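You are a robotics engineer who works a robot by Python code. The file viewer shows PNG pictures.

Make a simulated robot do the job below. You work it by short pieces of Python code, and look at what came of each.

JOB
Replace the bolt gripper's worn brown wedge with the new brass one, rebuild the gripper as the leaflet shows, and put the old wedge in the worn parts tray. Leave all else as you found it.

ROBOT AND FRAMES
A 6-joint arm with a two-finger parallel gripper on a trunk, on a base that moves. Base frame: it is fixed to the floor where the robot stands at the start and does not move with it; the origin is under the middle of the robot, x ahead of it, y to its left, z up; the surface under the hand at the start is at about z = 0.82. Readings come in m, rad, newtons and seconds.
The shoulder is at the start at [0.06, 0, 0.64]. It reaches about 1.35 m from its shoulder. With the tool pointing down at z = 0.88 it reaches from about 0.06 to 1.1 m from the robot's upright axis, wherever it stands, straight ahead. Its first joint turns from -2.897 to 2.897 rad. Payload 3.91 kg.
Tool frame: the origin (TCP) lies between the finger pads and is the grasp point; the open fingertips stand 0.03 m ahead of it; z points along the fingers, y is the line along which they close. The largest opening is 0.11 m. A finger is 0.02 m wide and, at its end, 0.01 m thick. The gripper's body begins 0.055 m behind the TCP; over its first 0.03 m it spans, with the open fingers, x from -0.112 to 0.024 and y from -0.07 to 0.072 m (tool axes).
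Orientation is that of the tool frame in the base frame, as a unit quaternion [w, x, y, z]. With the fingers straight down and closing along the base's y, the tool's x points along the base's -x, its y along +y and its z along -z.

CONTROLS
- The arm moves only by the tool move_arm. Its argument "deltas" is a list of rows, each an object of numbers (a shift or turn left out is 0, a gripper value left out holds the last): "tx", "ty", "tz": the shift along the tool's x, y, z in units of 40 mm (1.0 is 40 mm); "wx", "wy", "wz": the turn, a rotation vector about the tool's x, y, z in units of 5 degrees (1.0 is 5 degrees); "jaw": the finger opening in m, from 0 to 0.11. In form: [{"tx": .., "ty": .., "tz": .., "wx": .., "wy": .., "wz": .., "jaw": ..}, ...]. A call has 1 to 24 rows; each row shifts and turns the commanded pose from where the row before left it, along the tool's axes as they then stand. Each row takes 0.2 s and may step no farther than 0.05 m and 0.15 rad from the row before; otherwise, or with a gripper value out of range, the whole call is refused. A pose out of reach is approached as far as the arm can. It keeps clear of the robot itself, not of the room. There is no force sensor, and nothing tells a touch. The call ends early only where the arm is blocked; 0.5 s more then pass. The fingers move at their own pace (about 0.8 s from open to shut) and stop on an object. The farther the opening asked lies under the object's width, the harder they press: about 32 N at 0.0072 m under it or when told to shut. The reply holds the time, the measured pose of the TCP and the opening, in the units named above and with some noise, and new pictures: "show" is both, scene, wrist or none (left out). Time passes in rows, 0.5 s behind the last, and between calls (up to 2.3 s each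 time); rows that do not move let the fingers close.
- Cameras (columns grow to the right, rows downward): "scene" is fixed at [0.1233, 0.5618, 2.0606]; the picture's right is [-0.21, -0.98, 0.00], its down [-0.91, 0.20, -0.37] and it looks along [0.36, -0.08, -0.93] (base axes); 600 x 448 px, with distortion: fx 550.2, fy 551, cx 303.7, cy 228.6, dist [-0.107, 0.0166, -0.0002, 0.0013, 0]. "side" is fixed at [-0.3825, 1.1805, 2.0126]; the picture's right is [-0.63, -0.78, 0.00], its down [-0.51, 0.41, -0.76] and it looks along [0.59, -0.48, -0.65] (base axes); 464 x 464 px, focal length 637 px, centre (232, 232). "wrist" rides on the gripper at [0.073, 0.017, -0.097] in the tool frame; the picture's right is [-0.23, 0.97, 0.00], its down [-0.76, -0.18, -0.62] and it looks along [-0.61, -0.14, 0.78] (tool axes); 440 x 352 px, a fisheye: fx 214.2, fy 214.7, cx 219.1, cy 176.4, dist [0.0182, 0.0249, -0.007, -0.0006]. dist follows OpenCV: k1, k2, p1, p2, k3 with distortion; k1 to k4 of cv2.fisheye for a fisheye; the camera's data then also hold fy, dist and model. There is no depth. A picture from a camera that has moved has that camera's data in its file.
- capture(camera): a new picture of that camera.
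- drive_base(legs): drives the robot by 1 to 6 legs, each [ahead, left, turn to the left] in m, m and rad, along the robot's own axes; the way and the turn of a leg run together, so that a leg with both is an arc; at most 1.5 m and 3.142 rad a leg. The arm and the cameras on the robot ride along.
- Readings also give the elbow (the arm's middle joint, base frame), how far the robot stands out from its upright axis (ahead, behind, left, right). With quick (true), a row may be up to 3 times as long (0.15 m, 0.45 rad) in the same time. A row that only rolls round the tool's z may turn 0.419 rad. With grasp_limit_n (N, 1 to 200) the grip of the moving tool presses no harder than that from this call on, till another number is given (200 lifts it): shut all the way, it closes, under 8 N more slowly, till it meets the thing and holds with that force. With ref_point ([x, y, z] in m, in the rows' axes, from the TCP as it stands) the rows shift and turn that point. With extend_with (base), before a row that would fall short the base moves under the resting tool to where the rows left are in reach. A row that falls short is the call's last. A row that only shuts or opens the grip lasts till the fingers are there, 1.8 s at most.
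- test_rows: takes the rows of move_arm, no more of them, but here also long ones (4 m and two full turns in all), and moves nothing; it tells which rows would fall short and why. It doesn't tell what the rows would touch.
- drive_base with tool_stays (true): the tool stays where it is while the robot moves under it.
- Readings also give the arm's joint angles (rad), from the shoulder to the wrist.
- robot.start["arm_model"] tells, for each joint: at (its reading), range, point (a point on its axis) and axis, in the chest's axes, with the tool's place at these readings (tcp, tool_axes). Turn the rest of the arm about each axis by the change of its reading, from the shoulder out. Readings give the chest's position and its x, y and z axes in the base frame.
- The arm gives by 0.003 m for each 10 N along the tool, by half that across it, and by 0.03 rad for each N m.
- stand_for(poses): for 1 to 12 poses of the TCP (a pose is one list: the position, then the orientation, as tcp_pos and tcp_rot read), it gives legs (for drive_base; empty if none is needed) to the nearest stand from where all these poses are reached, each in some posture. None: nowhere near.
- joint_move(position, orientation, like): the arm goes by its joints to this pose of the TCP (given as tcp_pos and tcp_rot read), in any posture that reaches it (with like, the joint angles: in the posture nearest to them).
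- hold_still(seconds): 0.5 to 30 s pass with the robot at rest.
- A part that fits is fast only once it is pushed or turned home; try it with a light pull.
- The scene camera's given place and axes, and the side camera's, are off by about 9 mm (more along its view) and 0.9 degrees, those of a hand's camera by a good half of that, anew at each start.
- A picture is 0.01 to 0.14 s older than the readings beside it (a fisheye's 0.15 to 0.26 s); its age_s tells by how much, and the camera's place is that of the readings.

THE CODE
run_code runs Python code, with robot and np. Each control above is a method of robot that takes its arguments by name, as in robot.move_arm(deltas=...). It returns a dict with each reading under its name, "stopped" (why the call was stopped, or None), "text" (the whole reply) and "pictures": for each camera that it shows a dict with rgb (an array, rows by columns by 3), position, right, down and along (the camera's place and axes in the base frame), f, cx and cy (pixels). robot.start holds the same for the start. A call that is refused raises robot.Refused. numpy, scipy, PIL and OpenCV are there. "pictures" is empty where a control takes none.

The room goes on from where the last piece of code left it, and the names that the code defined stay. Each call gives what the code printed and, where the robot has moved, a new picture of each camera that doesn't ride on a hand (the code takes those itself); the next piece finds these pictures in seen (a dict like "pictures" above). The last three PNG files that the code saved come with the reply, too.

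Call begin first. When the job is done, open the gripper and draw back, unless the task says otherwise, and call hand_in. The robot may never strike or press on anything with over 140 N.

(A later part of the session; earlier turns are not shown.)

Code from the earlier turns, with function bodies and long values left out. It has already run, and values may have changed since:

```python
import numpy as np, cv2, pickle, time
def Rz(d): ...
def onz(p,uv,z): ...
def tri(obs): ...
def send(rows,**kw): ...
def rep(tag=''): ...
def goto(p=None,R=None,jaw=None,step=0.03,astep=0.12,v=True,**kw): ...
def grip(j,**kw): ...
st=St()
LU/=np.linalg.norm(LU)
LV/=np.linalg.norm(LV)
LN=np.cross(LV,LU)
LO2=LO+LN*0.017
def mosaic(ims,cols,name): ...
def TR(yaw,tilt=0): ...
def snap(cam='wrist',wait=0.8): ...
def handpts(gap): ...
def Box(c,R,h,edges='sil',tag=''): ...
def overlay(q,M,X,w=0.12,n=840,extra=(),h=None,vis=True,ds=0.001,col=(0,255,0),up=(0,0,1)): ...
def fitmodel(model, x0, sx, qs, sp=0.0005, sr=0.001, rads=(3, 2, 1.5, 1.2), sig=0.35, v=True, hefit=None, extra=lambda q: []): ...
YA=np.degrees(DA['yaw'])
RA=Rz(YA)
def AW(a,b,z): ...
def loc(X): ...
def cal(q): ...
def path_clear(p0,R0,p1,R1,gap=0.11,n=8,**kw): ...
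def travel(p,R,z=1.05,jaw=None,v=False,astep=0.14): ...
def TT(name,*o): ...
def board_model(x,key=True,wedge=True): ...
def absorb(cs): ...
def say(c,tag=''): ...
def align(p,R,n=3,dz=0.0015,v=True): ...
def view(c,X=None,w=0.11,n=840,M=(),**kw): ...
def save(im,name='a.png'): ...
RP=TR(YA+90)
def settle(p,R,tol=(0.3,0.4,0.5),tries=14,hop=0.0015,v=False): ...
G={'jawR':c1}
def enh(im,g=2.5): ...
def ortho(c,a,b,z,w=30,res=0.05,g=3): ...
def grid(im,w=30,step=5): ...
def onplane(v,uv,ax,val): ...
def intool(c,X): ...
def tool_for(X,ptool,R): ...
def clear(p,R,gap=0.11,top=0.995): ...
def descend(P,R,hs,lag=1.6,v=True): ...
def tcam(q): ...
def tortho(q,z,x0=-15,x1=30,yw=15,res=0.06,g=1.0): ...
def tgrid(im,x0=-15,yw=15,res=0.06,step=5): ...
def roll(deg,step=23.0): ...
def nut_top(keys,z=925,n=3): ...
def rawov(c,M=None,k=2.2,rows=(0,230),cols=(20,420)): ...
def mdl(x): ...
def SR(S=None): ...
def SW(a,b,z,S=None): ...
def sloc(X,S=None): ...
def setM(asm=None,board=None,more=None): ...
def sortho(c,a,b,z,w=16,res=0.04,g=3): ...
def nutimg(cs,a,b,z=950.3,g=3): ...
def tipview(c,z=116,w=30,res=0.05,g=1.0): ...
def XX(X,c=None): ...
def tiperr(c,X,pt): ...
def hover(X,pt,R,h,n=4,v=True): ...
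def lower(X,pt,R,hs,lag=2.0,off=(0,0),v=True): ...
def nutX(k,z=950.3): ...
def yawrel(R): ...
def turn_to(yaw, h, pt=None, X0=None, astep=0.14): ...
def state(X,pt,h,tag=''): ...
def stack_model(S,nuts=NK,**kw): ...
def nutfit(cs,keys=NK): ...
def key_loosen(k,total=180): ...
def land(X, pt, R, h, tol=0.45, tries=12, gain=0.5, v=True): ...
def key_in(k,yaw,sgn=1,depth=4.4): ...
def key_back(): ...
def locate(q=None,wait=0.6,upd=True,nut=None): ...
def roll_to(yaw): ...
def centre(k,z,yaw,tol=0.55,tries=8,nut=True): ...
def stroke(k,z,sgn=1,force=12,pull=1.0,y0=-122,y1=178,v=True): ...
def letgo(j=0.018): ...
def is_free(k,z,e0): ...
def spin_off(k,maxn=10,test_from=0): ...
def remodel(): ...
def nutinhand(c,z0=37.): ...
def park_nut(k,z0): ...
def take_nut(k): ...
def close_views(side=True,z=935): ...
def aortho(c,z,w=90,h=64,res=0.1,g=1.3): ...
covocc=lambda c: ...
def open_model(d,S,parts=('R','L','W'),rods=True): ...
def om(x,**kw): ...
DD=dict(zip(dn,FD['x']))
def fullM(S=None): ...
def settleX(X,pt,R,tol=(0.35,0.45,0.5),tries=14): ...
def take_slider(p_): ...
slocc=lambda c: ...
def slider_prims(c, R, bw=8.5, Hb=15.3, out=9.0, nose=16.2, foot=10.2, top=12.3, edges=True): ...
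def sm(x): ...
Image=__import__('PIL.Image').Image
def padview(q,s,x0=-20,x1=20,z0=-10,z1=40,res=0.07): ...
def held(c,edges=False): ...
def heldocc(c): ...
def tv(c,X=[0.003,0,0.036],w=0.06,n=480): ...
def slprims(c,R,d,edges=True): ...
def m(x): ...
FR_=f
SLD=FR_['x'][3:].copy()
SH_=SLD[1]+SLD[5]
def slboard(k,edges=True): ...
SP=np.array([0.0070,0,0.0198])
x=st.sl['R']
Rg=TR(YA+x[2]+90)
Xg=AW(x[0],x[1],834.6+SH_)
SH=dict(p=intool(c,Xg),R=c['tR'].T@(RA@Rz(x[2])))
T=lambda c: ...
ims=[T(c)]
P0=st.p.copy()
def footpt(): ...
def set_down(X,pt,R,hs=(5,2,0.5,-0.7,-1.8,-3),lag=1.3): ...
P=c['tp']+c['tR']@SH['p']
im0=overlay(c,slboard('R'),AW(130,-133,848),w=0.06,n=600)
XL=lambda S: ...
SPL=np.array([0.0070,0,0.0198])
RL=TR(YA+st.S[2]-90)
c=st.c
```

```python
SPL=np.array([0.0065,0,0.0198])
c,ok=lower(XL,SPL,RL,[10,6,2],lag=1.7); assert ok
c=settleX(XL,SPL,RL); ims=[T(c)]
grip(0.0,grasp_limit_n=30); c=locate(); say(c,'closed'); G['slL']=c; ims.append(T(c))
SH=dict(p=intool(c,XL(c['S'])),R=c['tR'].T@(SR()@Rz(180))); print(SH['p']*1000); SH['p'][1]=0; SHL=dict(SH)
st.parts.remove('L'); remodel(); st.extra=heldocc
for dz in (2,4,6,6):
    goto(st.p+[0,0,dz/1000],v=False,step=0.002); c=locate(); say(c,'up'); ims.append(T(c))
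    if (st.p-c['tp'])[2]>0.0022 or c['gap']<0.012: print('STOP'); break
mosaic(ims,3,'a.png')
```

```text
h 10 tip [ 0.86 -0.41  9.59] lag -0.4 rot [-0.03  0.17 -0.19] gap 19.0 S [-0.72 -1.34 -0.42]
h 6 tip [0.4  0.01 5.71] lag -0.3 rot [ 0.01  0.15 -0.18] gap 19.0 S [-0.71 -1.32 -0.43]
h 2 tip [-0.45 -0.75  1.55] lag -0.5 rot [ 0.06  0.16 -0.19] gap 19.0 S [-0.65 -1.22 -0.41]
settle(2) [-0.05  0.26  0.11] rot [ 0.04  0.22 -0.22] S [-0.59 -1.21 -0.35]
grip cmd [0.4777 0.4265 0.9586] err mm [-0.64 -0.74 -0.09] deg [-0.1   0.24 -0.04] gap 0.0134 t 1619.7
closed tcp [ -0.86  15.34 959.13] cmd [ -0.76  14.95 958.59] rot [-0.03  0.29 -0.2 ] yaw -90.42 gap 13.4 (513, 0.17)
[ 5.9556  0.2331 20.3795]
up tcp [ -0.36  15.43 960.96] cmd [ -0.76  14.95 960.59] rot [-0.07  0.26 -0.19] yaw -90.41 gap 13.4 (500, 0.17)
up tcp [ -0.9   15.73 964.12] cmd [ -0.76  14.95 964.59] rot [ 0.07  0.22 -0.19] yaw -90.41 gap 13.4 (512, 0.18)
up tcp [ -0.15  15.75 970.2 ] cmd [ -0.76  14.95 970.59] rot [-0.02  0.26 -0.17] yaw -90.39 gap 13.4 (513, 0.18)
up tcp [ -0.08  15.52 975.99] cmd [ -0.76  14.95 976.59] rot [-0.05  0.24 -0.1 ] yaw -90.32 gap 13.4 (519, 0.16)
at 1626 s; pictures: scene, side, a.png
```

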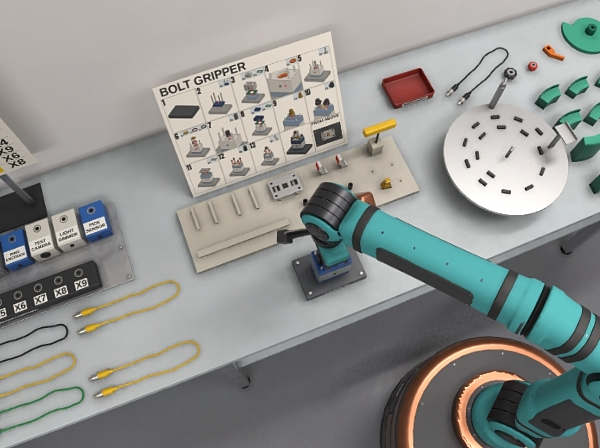

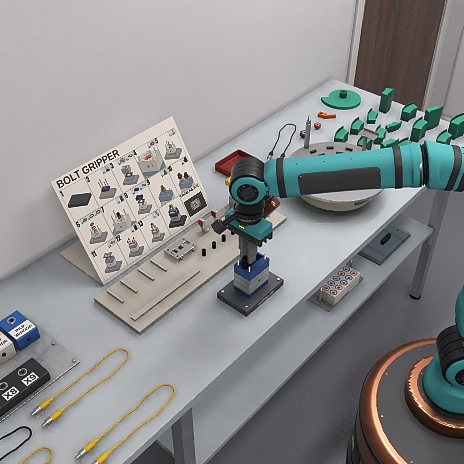

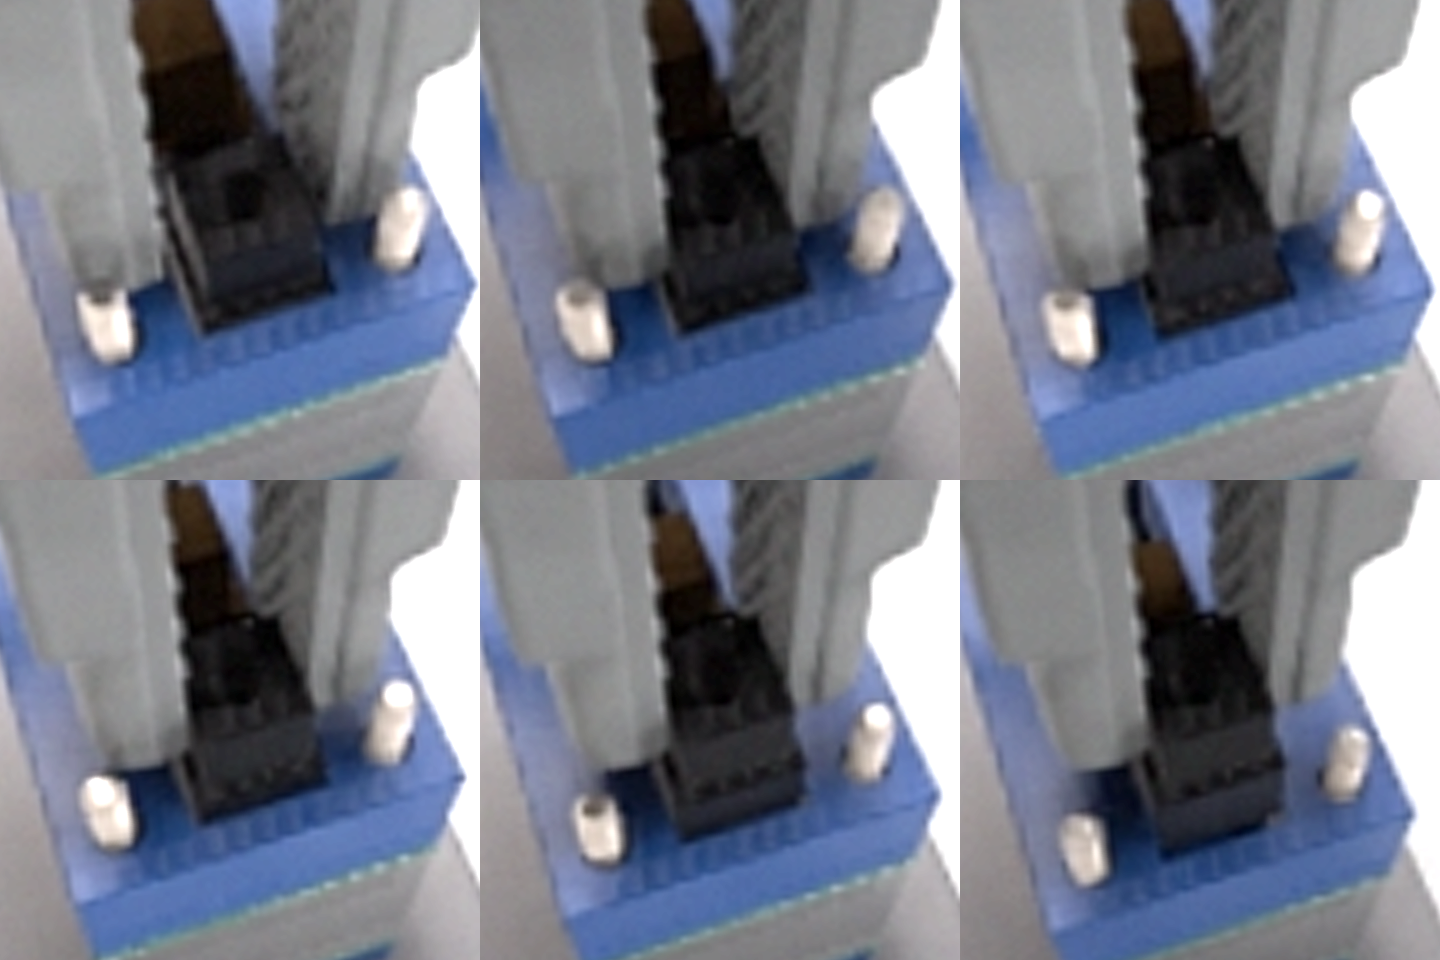

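```python
ims=[]
for dz in (2,3,3,4,5,6):
    goto(st.p+[0,0,dz/1000],v=False,step=0.0015); c=locate(); say(c,'up'); ims.append(T(c))
    if (st.p-c['tp'])[2]>0.0025 or c['gap']<0.012: print('STOP'); break
mosaic(ims,3,'a.png')
```

```text
up tcp [ -0.36  15.73 978.44] cmd [ -0.76  14.95 978.59] rot [ 0.02  0.21 -0.17] yaw -90.39 gap 13.4 (516, 0.18)
up tcp [ -0.22  14.89 981.19] cmd [ -0.76  14.95 981.59] rot [ 0.06  0.18 -0.12] yaw -90.34 gap 13.4 (518, 0.16)
up tcp [ -0.44  15.62 984.08] cmd [ -0.76  14.95 984.59] rot [-0.08  0.21 -0.15] yaw -90.37 gap 13.4 (525, 0.19)
up tcp [ -0.18  14.69 988.03] cmd [ -0.76  14.95 988.59] rot [-0.06  0.19 -0.16] yaw -90.38 gap 13.4 (535, 0.18)
up tcp [  0.56  14.97 994.4 ] cmd [ -0.76  14.95 993.59] rot [-0.1   0.27 -0.21] yaw -90.43 gap 13.4 (538, 0.16)
up tcp [ -0.23  14.57 999.63] cmd [ -0.76  14.95 999.59] rot [-0.14  0.24 -0.18] yaw -90.40 gap 13.4 (560, 0.18)
at 1635 s; pictures: scene, side, a.png
```

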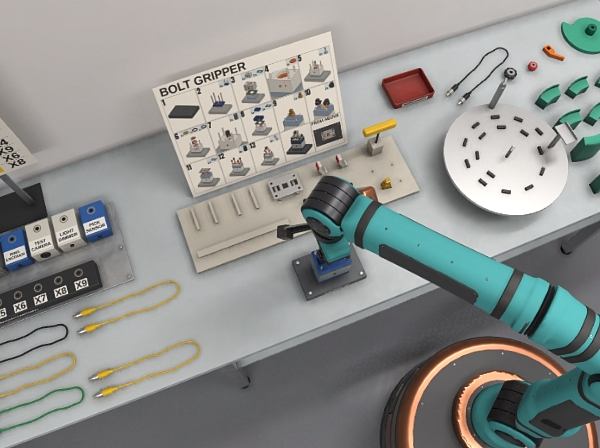

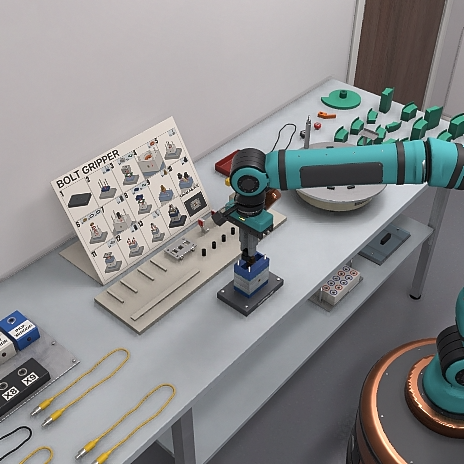

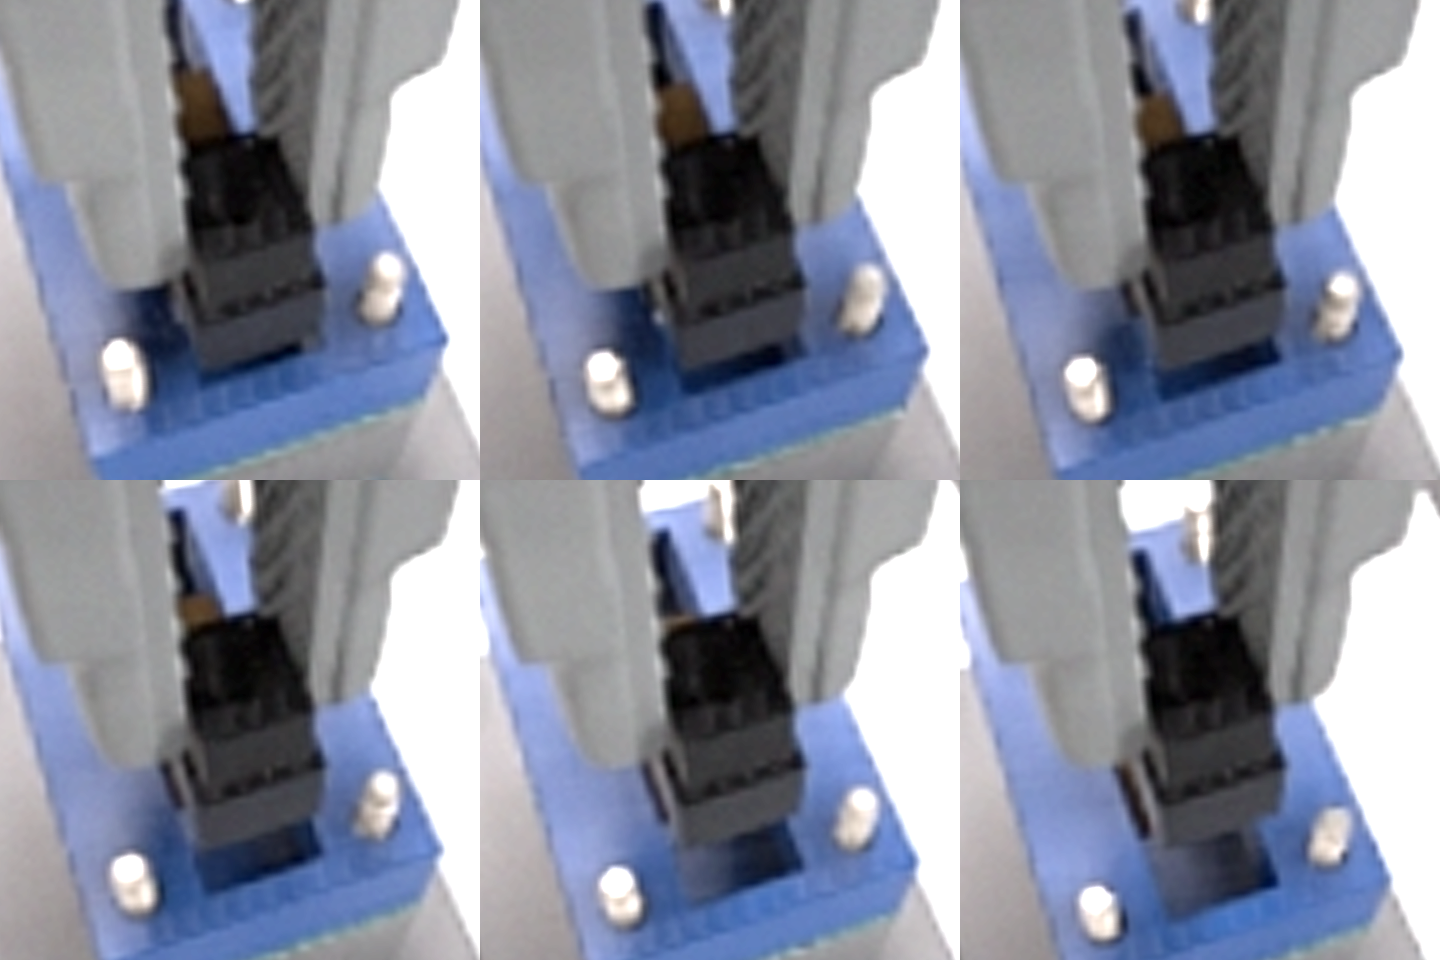

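```python
Xp=AW(130,-55,834.6); Pp=tool_for(Xp,footpt(),RL); print(clear(Pp,RL,0.022))
goto(np.r_[Pp[:2],1.0],RL,v=False,step=0.012); print(st.last['finger_gap'])
goto(Pp+[0,0,0.015],RL,v=False,step=0.010); c=locate(); say(c); absorb([c]); ims=[T(c)]
c=set_down(Xp,footpt(),RL,hs=(6,2,0.5,-0.7,-1.8,-3)); ims.append(T(c)); G['slL_park']=c
P=c['tp']+c['tR']@SH['p']; st.sl['L']=np.array([*loc(P)[:2],yawrel(c['tR'])-90]); print(st.sl)
mosaic(ims,2,'a.png')
```

```text
{'table': 0.018, 'asm': 0.029, 'leaf': 0.118, 'key': 0.028, 'turn': 0.119}
0.0134
 tcp [131.04 -59.68 895.56] cmd [129.83 -60.97 897.72] rot [-0.05  0.2  -0.08] yaw -90.30 gap 13.4 (250, 0.11)
h 6 tip [-0.88 -1.16  6.1 ] gap 13.4
h 2 tip [-1.2  -0.99  3.08] gap 13.4
h 0.5 tip [-0.55 -1.17  1.38] gap 13.4
h -0.7 tip [-0.81 -1.01  0.65] gap 13.4
h -1.8 tip [-1.38 -0.99 -0.57] gap 13.4
{'R': array([ 130.23  , -136.61  ,   -0.3584]), 'L': array([ 129.64  ,  -55.22  , -180.3526])}
at 1649 s; pictures: scene, side, a.png
```

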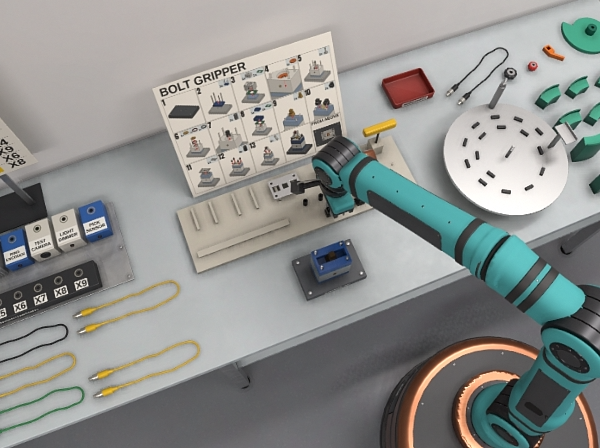

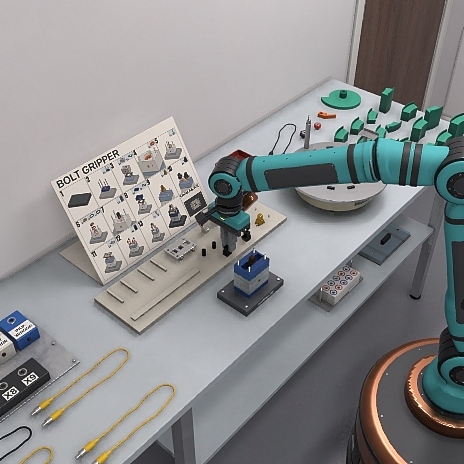

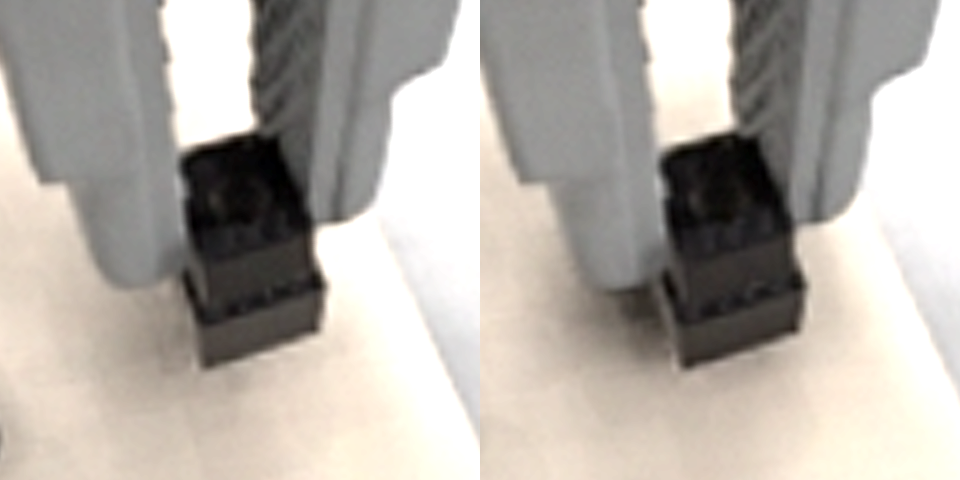

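```python
letgo(0.021); st.extra=lambda c:[]; st.loose['slL']=Box(AW(st.sl['L'][0],st.sl['L'][1]-3,848.5),RA,[0.0095,0.0135,0.015],None); remodel()
goto(st.p+[0,0,0.02],v=False,step=0.005); c=locate(); im0=overlay(c,slboard('L'),AW(130,-58,848),w=0.06,n=600)
send([{'jaw':0.06}],grasp_limit_n=200)
print(loc(np.array([0.93,0.09,0.82])), np.round(LO2,3),LU,LV,LN)
Rt=TR(YA+0)
Pt=np.array([0.90,0.09,1.05]); print(clear(Pt,Rt,0.06))
travel(Pt,Rt,z=1.06); c=cal(snap()); TV=[c]; rep()
Image.fromarray(c['rgb']).resize((880,704),Image.BICUBIC).save('b.png'); save(im0,'a.png')
```

```text
[ 390.22 -391.18  820.  ] [0.879 0.725 1.09 ] [ 0.1631 -0.9866 -0.0021] [-0.4884 -0.0789 -0.869 ] [-0.8572 -0.1428  0.4947]
{'table': 0.185, 'asm': 0.426, 'leaf': 0.12, 'key': 0.138, 'turn': 0.139}
 cmd [0.9  0.09 1.05] err mm [ 0.1 -0.7 -1. ] deg [ 0.24 -0.1  -0.26] gap 0.0601 t 1657.9
at 1658 s; pictures: scene, side, b.png, a.png
```

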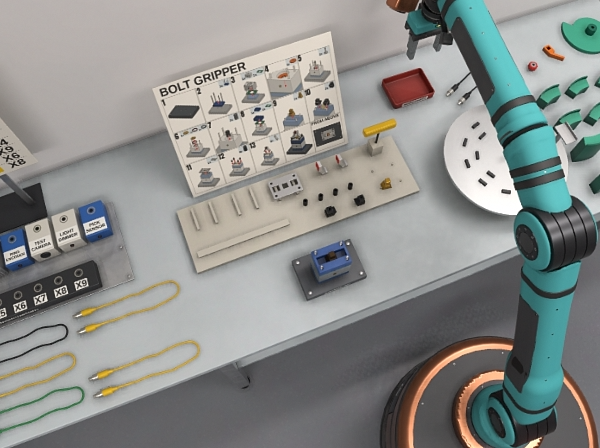

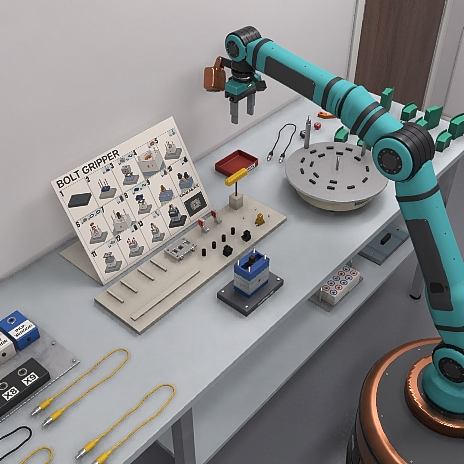

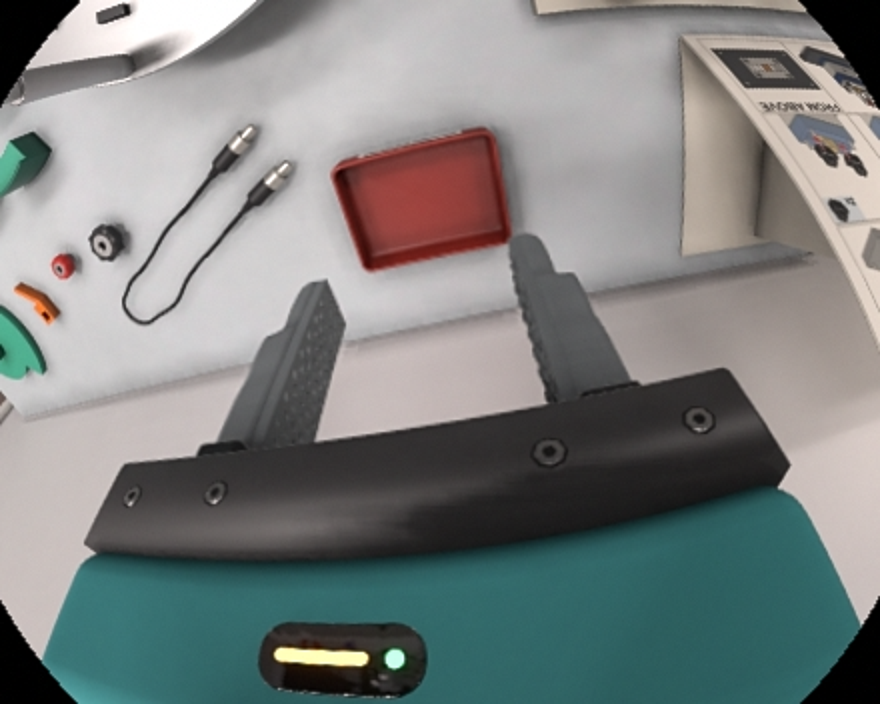

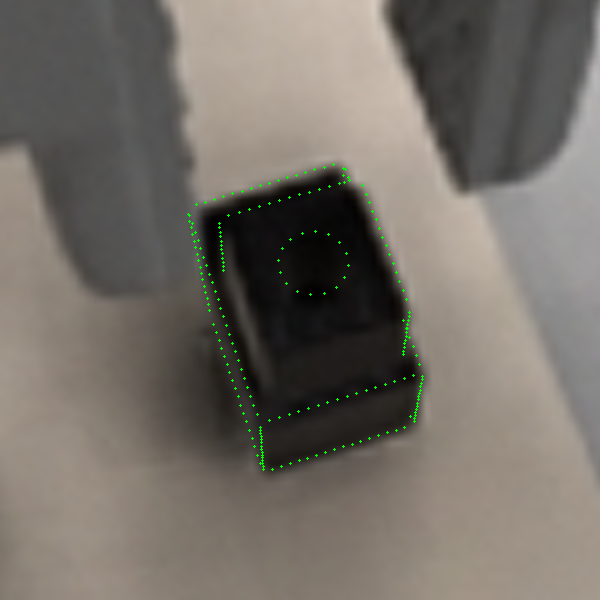

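```python
c=TV[0]
for uv in ((25,418),(345,340),(810,260)): print('edge',loc(onz(c,np.array(uv)/2,0.82)).round(0))
for uv in ((332,168),(493,127),(513,243),(366,272)): print('rim',loc(onz(c,np.array(uv)/2,0.843)).round(0))
print(st.last['elbow'] if 'elbow' in st.last else st.last.keys())
goto(AW(350,-380,960),Rt,v=False); TV.append(cal(snap()))
goto(AW(390,-340,960),Rt,v=False); TV.append(cal(snap()))
mosaic([aimg for aimg in [cv2.resize(q['rgb'],(880,704),interpolation=cv2.INTER_CUBIC) for q in TV[1:]]],2,'a.png')
```

```text
edge [[  519. -1116.   820.]]
edge [[ 512. -507.  820.]]
edge [[522.  -6. 820.]]
rim [[ 349. -454.  843.]]
rim [[ 348. -337.  843.]]
rim [[ 440. -337.  843.]]
rim [[ 437. -456.  843.]]
[0.3601, 0.032, 1.1546]
at 1662 s; pictures: scene, side, a.png
```

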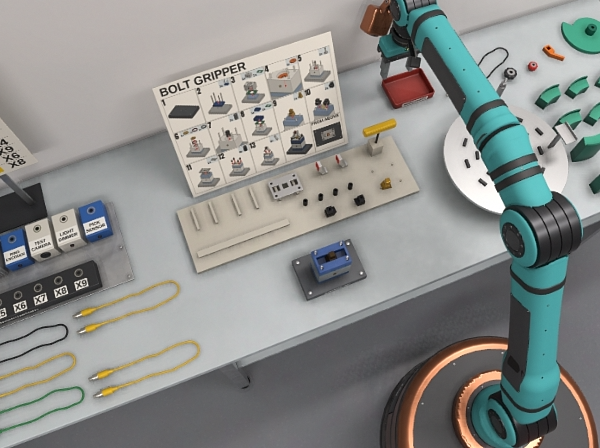

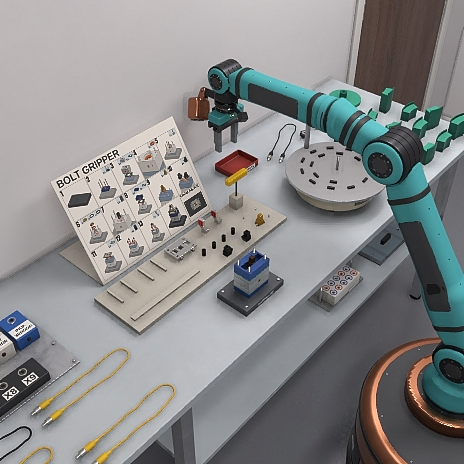

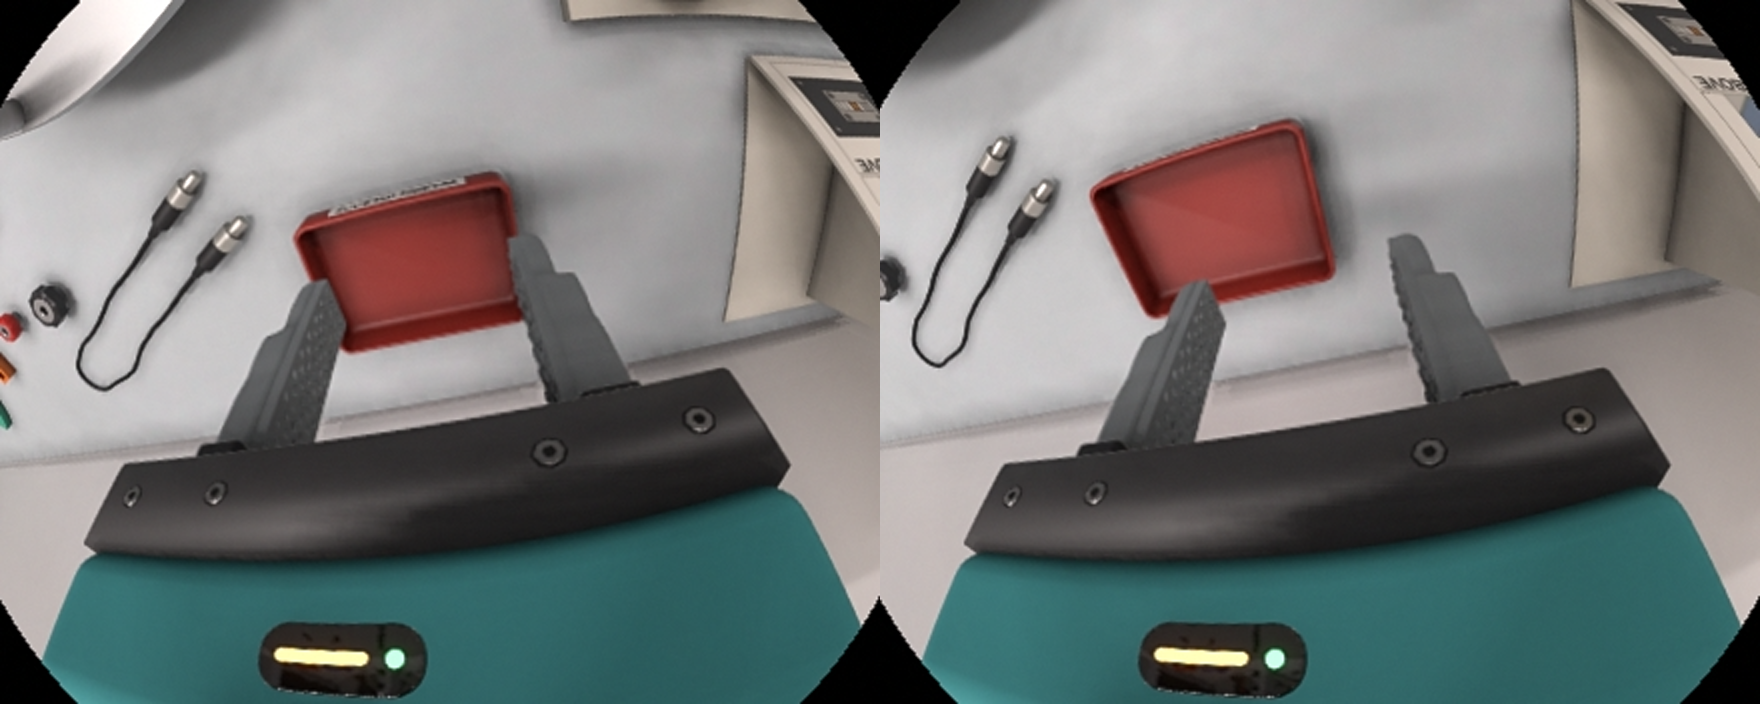

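```python
rep(); print(st.last['stopped'])
goto(AW(330,-340,1000),Rt,v=False); rep()
A_=[(332,168),(294,234),(1090-880,187)]; B_=[(493,127),(505,171),(1299-880,118)]
for nm,o in (('c1',A_),('c2',B_)):
    r=tri([(q,np.array(uv)/2-0.25) for q,uv in zip(TV,o)]); print(nm, loc(r[0] if isinstance(r,tuple) else r).round(1))
r=tri([(TV[0],np.array((366,272))/2-.25),(TV[1],np.array((347,354))/2-.25),(TV[2],np.array((1151-880,319))/2-.25)]); print(loc(r[0] if isinstance(r,tuple) else r).round(1))
Rw=RP; Pw=AW(390,-396,875); print(clear(Pw,Rw,0.03)); P=handpts(0.03)@Rw.T+Pw; L=np.array([loc(p) for p in P[::7]]); print(L.min(0),L.max(0))
```

```text
cmd [0.9214 0.1404 0.96  ] err mm [ 0.41 -4.45 -2.1 ] deg [ 0.24 -0.1  -0.26] gap 0.0601 t 1661.9
None
 cmd [0.8622 0.1306 1.    ] err mm [ 1.59 -4.11 -0.9 ] deg [ 0.24 -0.1  -0.26] gap 0.0601 t 1663.2
c1 [ 348.  -452.5  846. ]
c2 [ 349.3 -336.2  830.6]
[ 436.8 -455.7  842.7]
{'table': 0.01, 'asm': 0.351, 'leaf': 0.07, 'key': 0.045, 'turn': 0.043}
[ 305. -491.  845.] [ 465. -251. 1145.]
at 1663 s; pictures: scene, side
```

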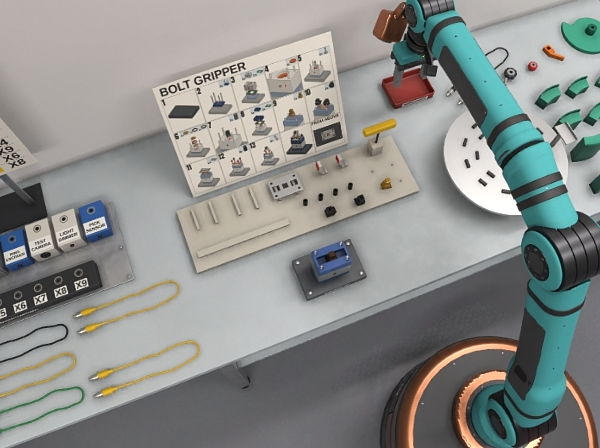

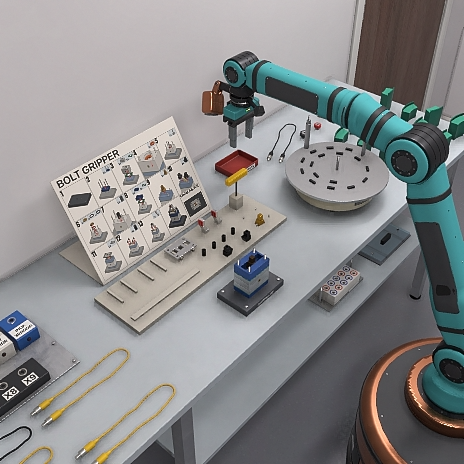

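```python
XW=lambda S:SW(DD['Wa'],DD['Wb'],942.6,S); WP=np.array([0,0,0.0166]); RW=TR(YA+st.S[2]+90)
travel(AW(0,10,1010),RW,z=1.04,jaw=0.06); c=locate(); say(c); absorb([c])
goto(AW(0,20,990),RW,v=False); c0=locate(); G['wedge_only']=c0
send([{'jaw':0.02}]); c=hover(XW,WP,RW,18,2); land(XW,WP,RW,16,tol=0.6)
c,ok=lower(XW,WP,RW,[10,5,2],lag=1.7); assert ok
c=settleX(XW,WP,RW)
mosaic([enh(view(c0,X=AW(0,0,925),w=0.09,n=700),1.5),enh(view(c,X=AW(0,-5,930),w=0.07,n=700),1.5)],2,'a.png')
```

```text
tcp [  -0.93    8.07 1008.92] cmd [  -0.   10. 1010.] rot [ 0.07  0.02 -0.15] yaw 89.52 gap 60.1 (924, 0.15)
hover mean [1.93 0.15 1.59] sd [0.63 0.15 0.44] rot [-0.    0.16 -0.16] 786 [0.06 0.1  0.13] S [-0.5  -0.59 -0.43]
land(2) [-0.38  0.28  0.66]
h 10 tip [ 0.27  0.4  10.39] lag 0.4 rot [ 0.05  0.11 -0.16] gap 20.4 S [-0.63 -0.64 -0.48]
h 5 tip [-0.67 -0.22  5.3 ] lag 0.3 rot [-0.03  0.15 -0.17] gap 20.4 S [-0.52 -0.59 -0.49]
h 2 tip [-0.37 -0.18  2.44] lag 0.4 rot [-0.01  0.12 -0.17] gap 20.4 S [-0.6  -0.63 -0.52]
settle(5) [-0.32  0.34 -0.06] rot [-0.04  0.13 -0.19] S [-0.62 -0.54 -0.44]
at 1688 s; pictures: scene, side, a.png
```

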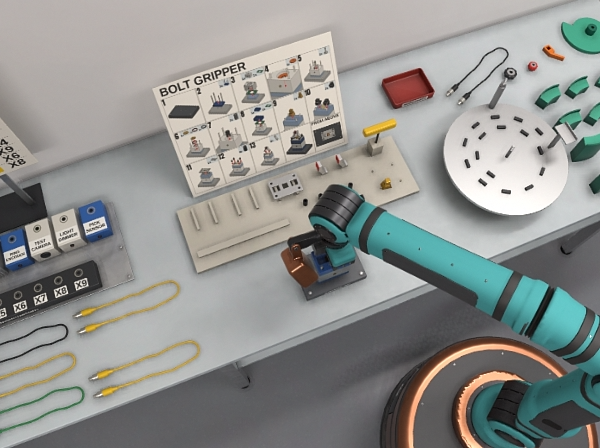

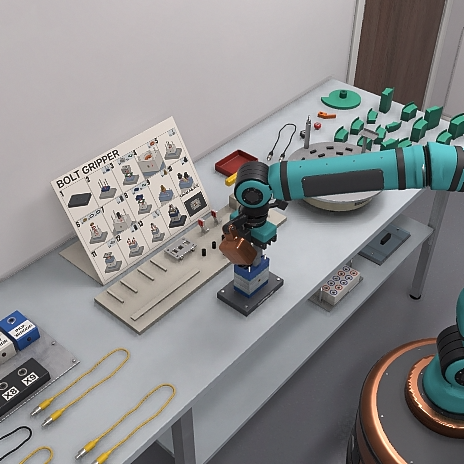

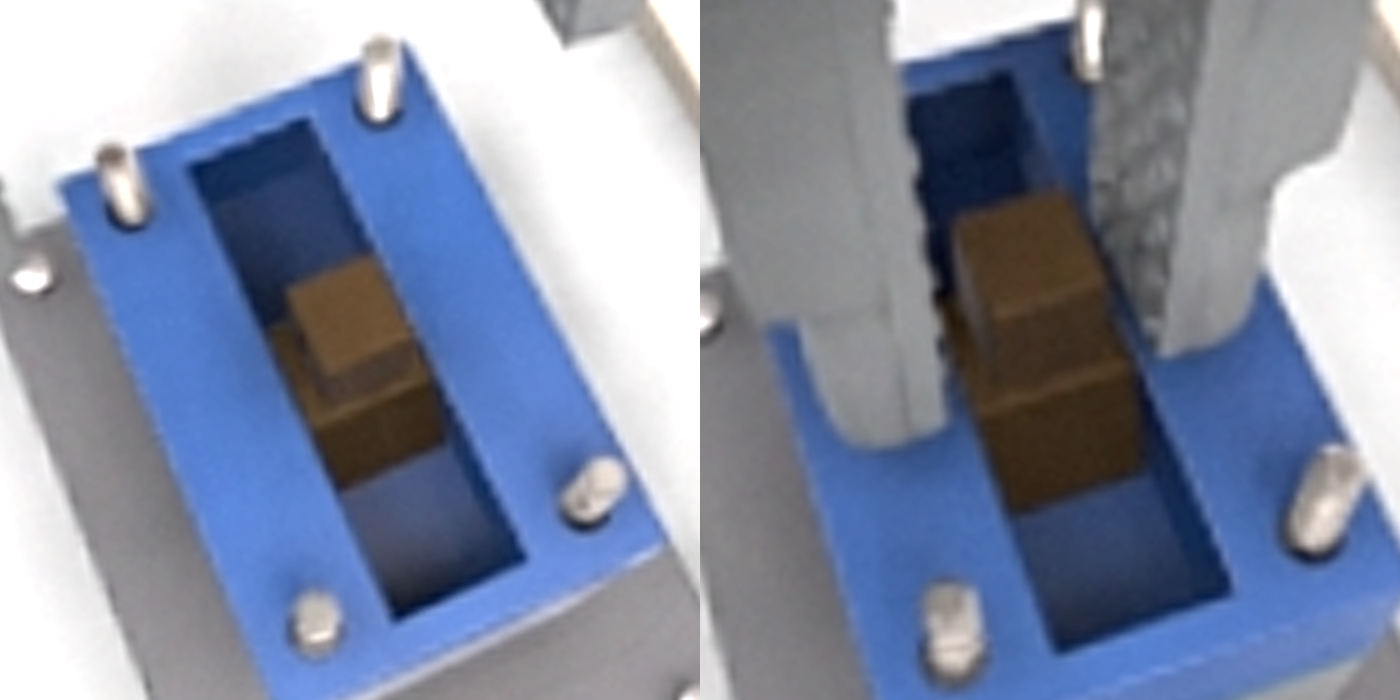

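```python
grip(0.0,grasp_limit_n=30); c=locate(); say(c,'closed'); G['oldW']=c
WH=dict(p=intool(c,XW(c['S'])),R=c['tR'].T@SR()); print(WH['p']*1000)
def wocc(c):
    P=c['tp']+c['tR']@WH['p']; R=c['tR']@WH['R']
    return [Box(P+R@np.array([0,0,-0.008]),R,[0.007,0.007,0.009],None),Box(P+R@np.array([0,0,-0.024]),R,[0.0095,0.014,0.009],None)]
st.parts.remove('W'); remodel(); st.extra=wocc
TW=lambda c:tv(c,X=[0.003,0,0.034],w=0.07); ims=[TW(c)]
for dz in (1.5,1.5,2,2,3):
    goto(st.p+[0,0,dz/1000],v=False,step=0.0015); c=locate(); say(c,'up'); print('   S',c['S'].round(2)); ims.append(TW(c))
    if (st.p-c['tp'])[2]>0.0025 or c['gap']<0.010: print('STOP'); break
mosaic(ims,3,'a.png')
```

```text
grip cmd [0.4805 0.4111 0.9592] err mm [-2.36  1.69 -0.78] deg [-0.17  0.15 -0.1 ] gap 0.011 t 1688.3
closed tcp [ -0.82  -0.33 959.22] cmd [ -0.6   -0.72 959.18] rot [-0.1   0.15 -0.2 ] yaw 89.48 gap 11.0 (744, 0.12)
[ 0.3471 -0.3575 16.6241]
up tcp [ -0.85  -0.27 960.5 ] cmd [ -0.6   -0.72 960.68] rot [ 0.    0.13 -0.2 ] yaw 89.47 gap 11.0 (757, 0.13)
   S [-0.62 -0.61 -0.63]
up tcp [ -0.87  -0.04 961.84] cmd [ -0.6   -0.72 962.18] rot [-0.05  0.13 -0.19] yaw 89.48 gap 11.0 (750, 0.13)
   S [-0.64 -0.58 -0.61]
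up tcp [ -1.32  -0.85 963.84] cmd [ -0.6   -0.72 964.18] rot [-0.03  0.12 -0.12] yaw 89.55 gap 11.0 (744, 0.13)
   S [-0.9  -0.58 -0.64]
up tcp [ -0.65  -0.78 966.25] cmd [ -0.6   -0.72 966.18] rot [-0.05  0.19 -0.18] yaw 89.49 gap 11.0 (764, 0.13)
   S [-0.76 -0.55 -0.42]
up tcp [ -0.96  -0.5  969.13] cmd [ -0.6   -0.72 969.18] rot [-0.03  0.19 -0.19] yaw 89.48 gap 11.0 (764, 0.13)
   S [-0.82 -0.57 -0.44]
at 1695 s; pictures: scene, side, a.png
```

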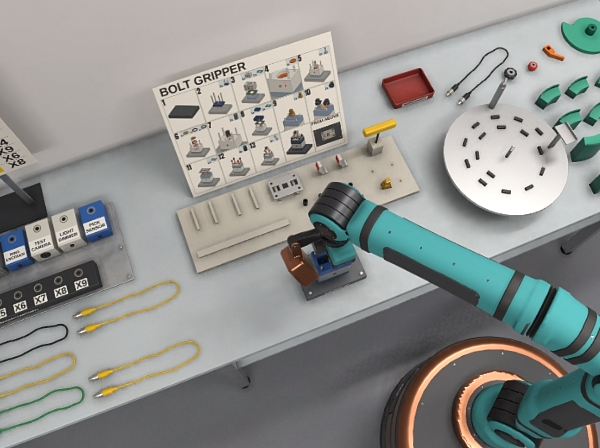

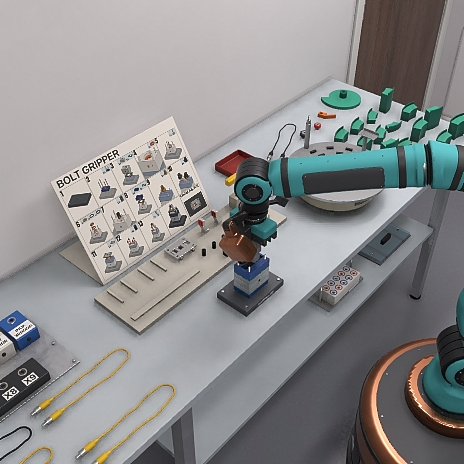

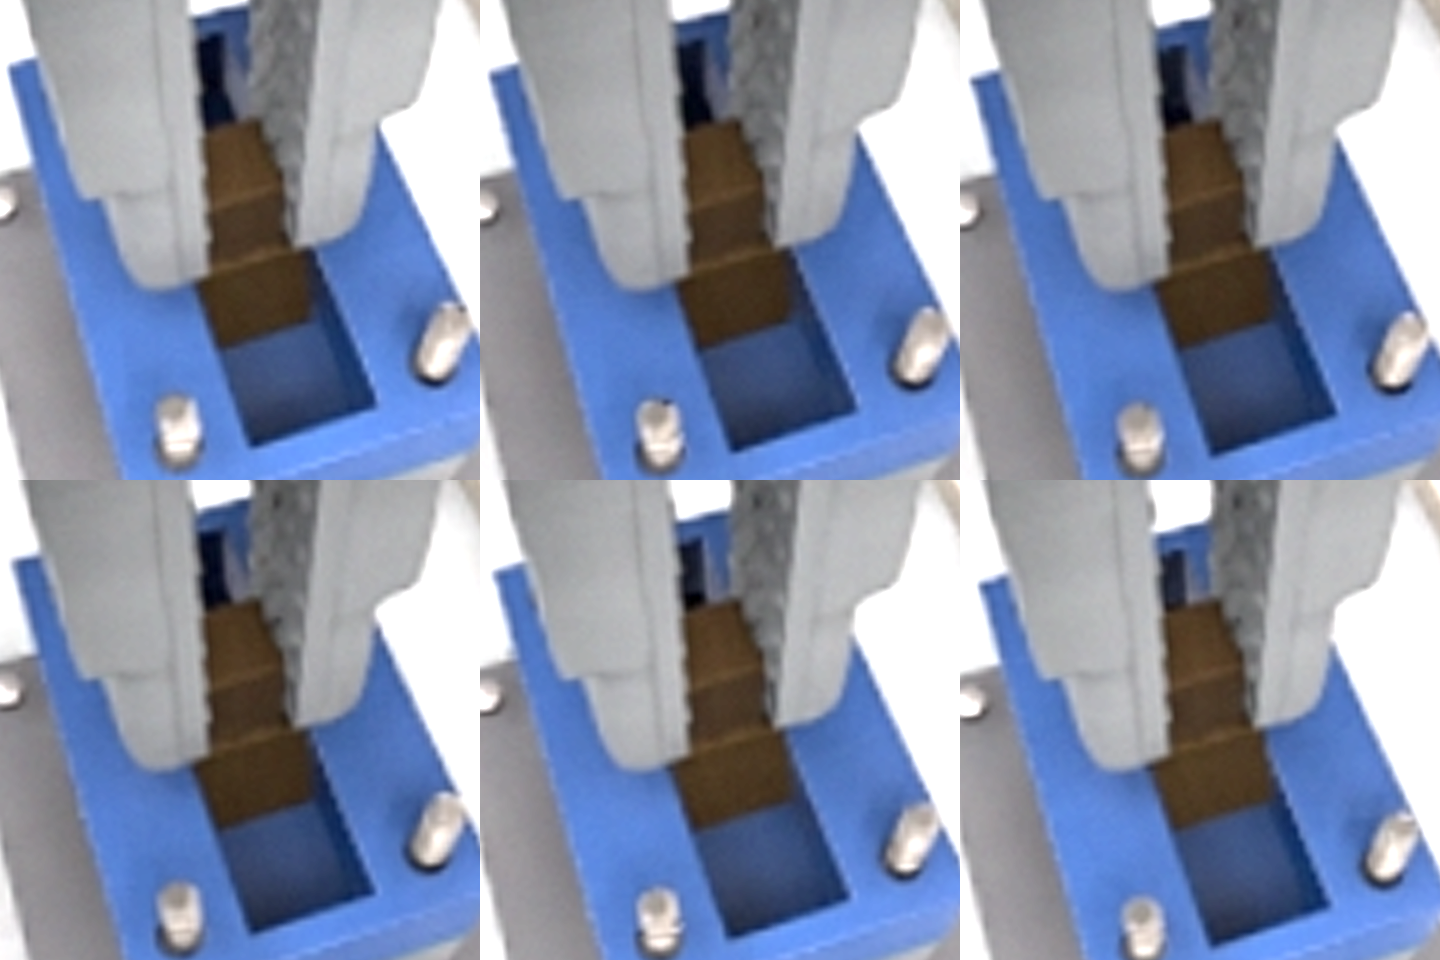

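```python
ims=[]
for dz in (4,4,4,5,6,8):
    goto(st.p+[0,0,dz/1000],v=False,step=0.002); c=locate(); say(c,'up'); ims.append(TW(c))
    if (st.p-c['tp'])[2]>0.0025 or c['gap']<0.010: print('STOP'); break
G['oldW_up']=c
mosaic(ims,3,'a.png')
```

```text
up tcp [ -1.09  -0.11 973.33] cmd [ -0.6   -0.72 973.18] rot [-0.02  0.12 -0.16] yaw 89.52 gap 11.0 (777, 0.12)
up tcp [ -1.34   0.1  977.03] cmd [ -0.6   -0.72 977.18] rot [ 0.02  0.14 -0.17] yaw 89.50 gap 11.0 (789, 0.12)
up tcp [ -0.66   0.23 980.77] cmd [ -0.6   -0.72 981.18] rot [-0.05  0.15 -0.14] yaw 89.54 gap 11.0 (817, 0.13)
up tcp [  0.09  -1.7  986.92] cmd [ -0.6   -0.72 986.18] rot [-0.02  0.21 -0.15] yaw 89.53 gap 11.0 (829, 0.14)
up tcp [ -0.94  -2.1  992.48] cmd [ -0.6   -0.72 992.18] rot [ 0.02  0.16 -0.17] yaw 89.50 gap 11.0 (877, 0.14)
up tcp [  -0.27   -1.16 1000.86] cmd [  -0.6    -0.72 1000.18] rot [ 0.    0.15 -0.19] yaw 89.49 gap 11.0 (903, 0.13)
at 1705 s; pictures: scene, side, a.png
```

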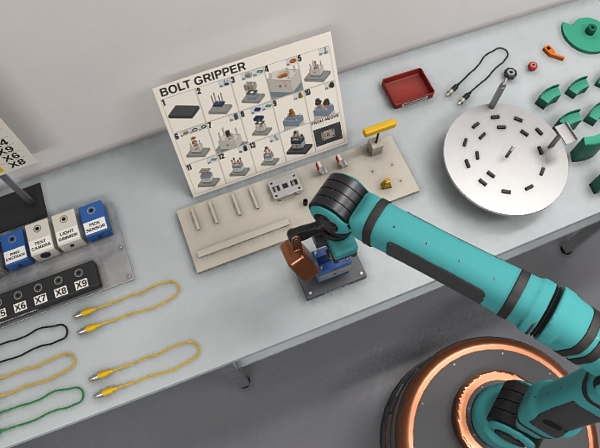

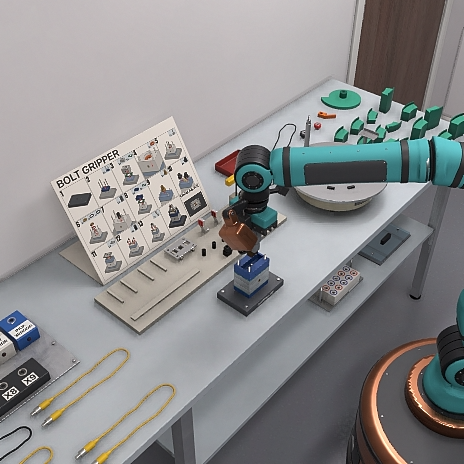

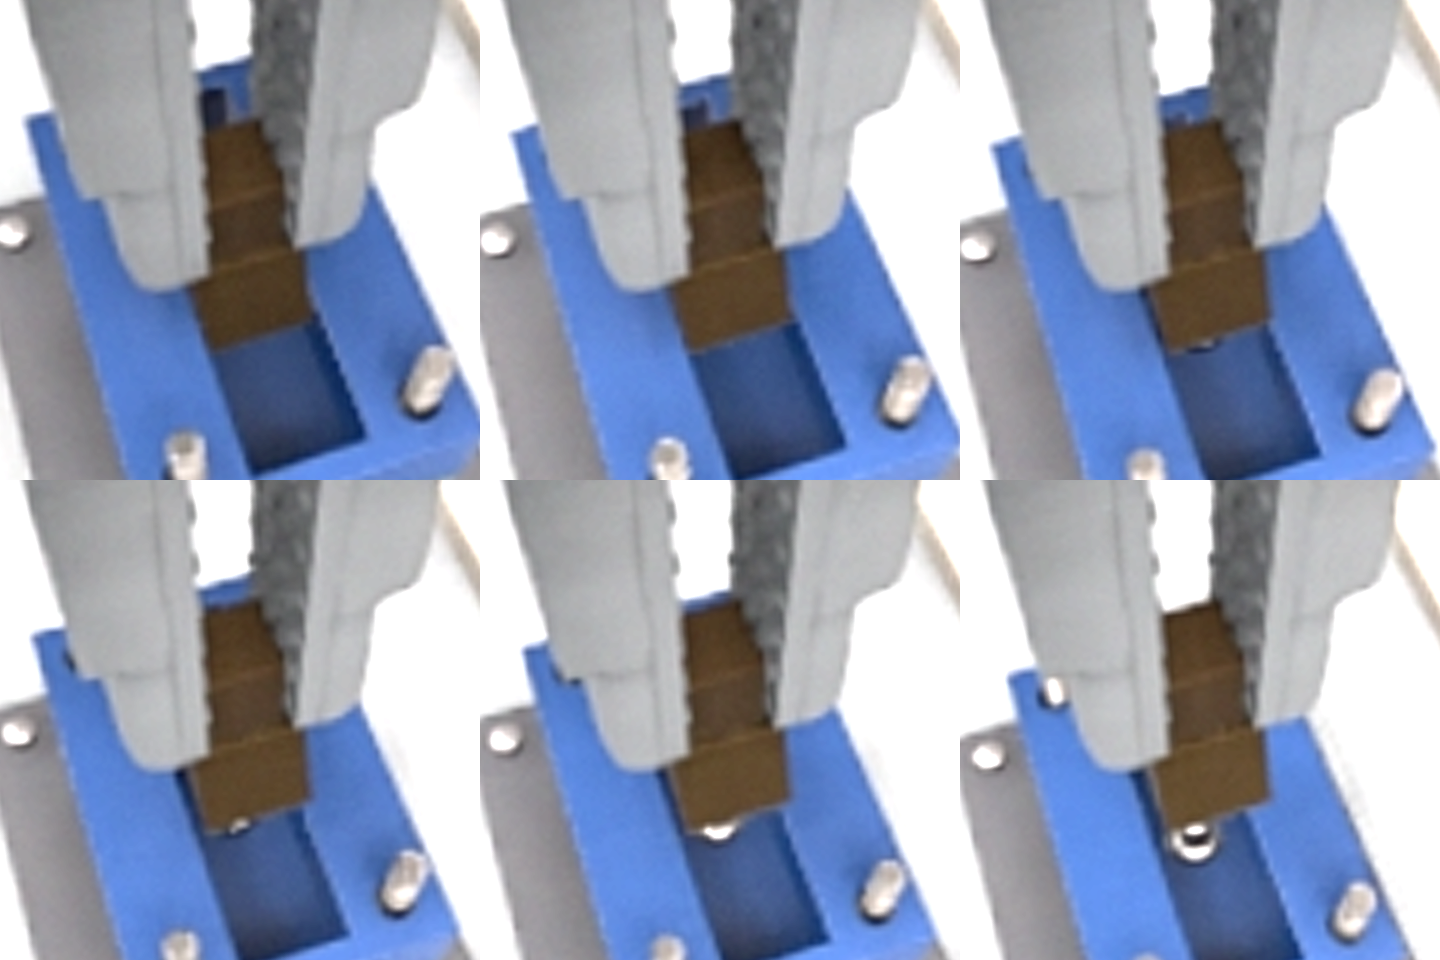

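```python
Pw=AW(388,-396,935); P1=np.r_[st.p[:2],1.03]; P2=np.r_[Pw[:2],1.03]
print(path_clear(P1,RW,P2,RW,0.02),path_clear(P2,RW,AW(388,-396,870),RW,0.02))
goto(P1,v=False,step=0.01); goto(P2,RW,v=False,step=0.018); print(st.last['finger_gap'])
goto(Pw,RW,v=False,step=0.012); q=cal(snap()); rep(); TV.append(q)
def traym(x): return [Box(AW(x[0],x[1],(820+x[5])/2),RA@Rz(x[2]),np.array([x[3],x[4],(x[5]-820)/2])/1000,'sil','tray')]
base=fullM()
f=fitmodel(lambda x:traym(x)+base,np.array([393,-395.5,0,45,60,844.]),np.array([3,3,3,2,2,3.]),TV,rads=(4,3,2,1.5),sp=0.002,extra=wocc); print(f['x'].round(1), (f['d'][:,:3]*1000).round(1)); TRAY=f['x']
mosaic([overlay(c,traym(TRAY),AW(393,-396,830),w=0.2,n=500) for c in f['cams']],2,'a.png')
```

```text
{'table': 0.165, 'asm': 0.049, 'leaf': 0.072, 'key': 0.049, 'turn': 0.102} {'table': 0.005, 'asm': 0.35, 'leaf': 0.07, 'key': 0.044, 'turn': 0.04}
0.011
 cmd [0.9286 0.0849 0.935 ] err mm [-1.4  -2.48 -1.  ] deg [-0.17  0.15 -0.1 ] gap 0.011 t 1715.7
n 667 mad px 0.16
[ 392.9 -397.2   -0.6   42.9   58.3  847.1] [[-1.3  0.9  2.9]
 [-0.7  0.   2.3]
 [ 0.9 -1.4 -0.4]
 [ 1.   1.2 -5.9]]
at 1716 s; pictures: scene, side, a.png
```

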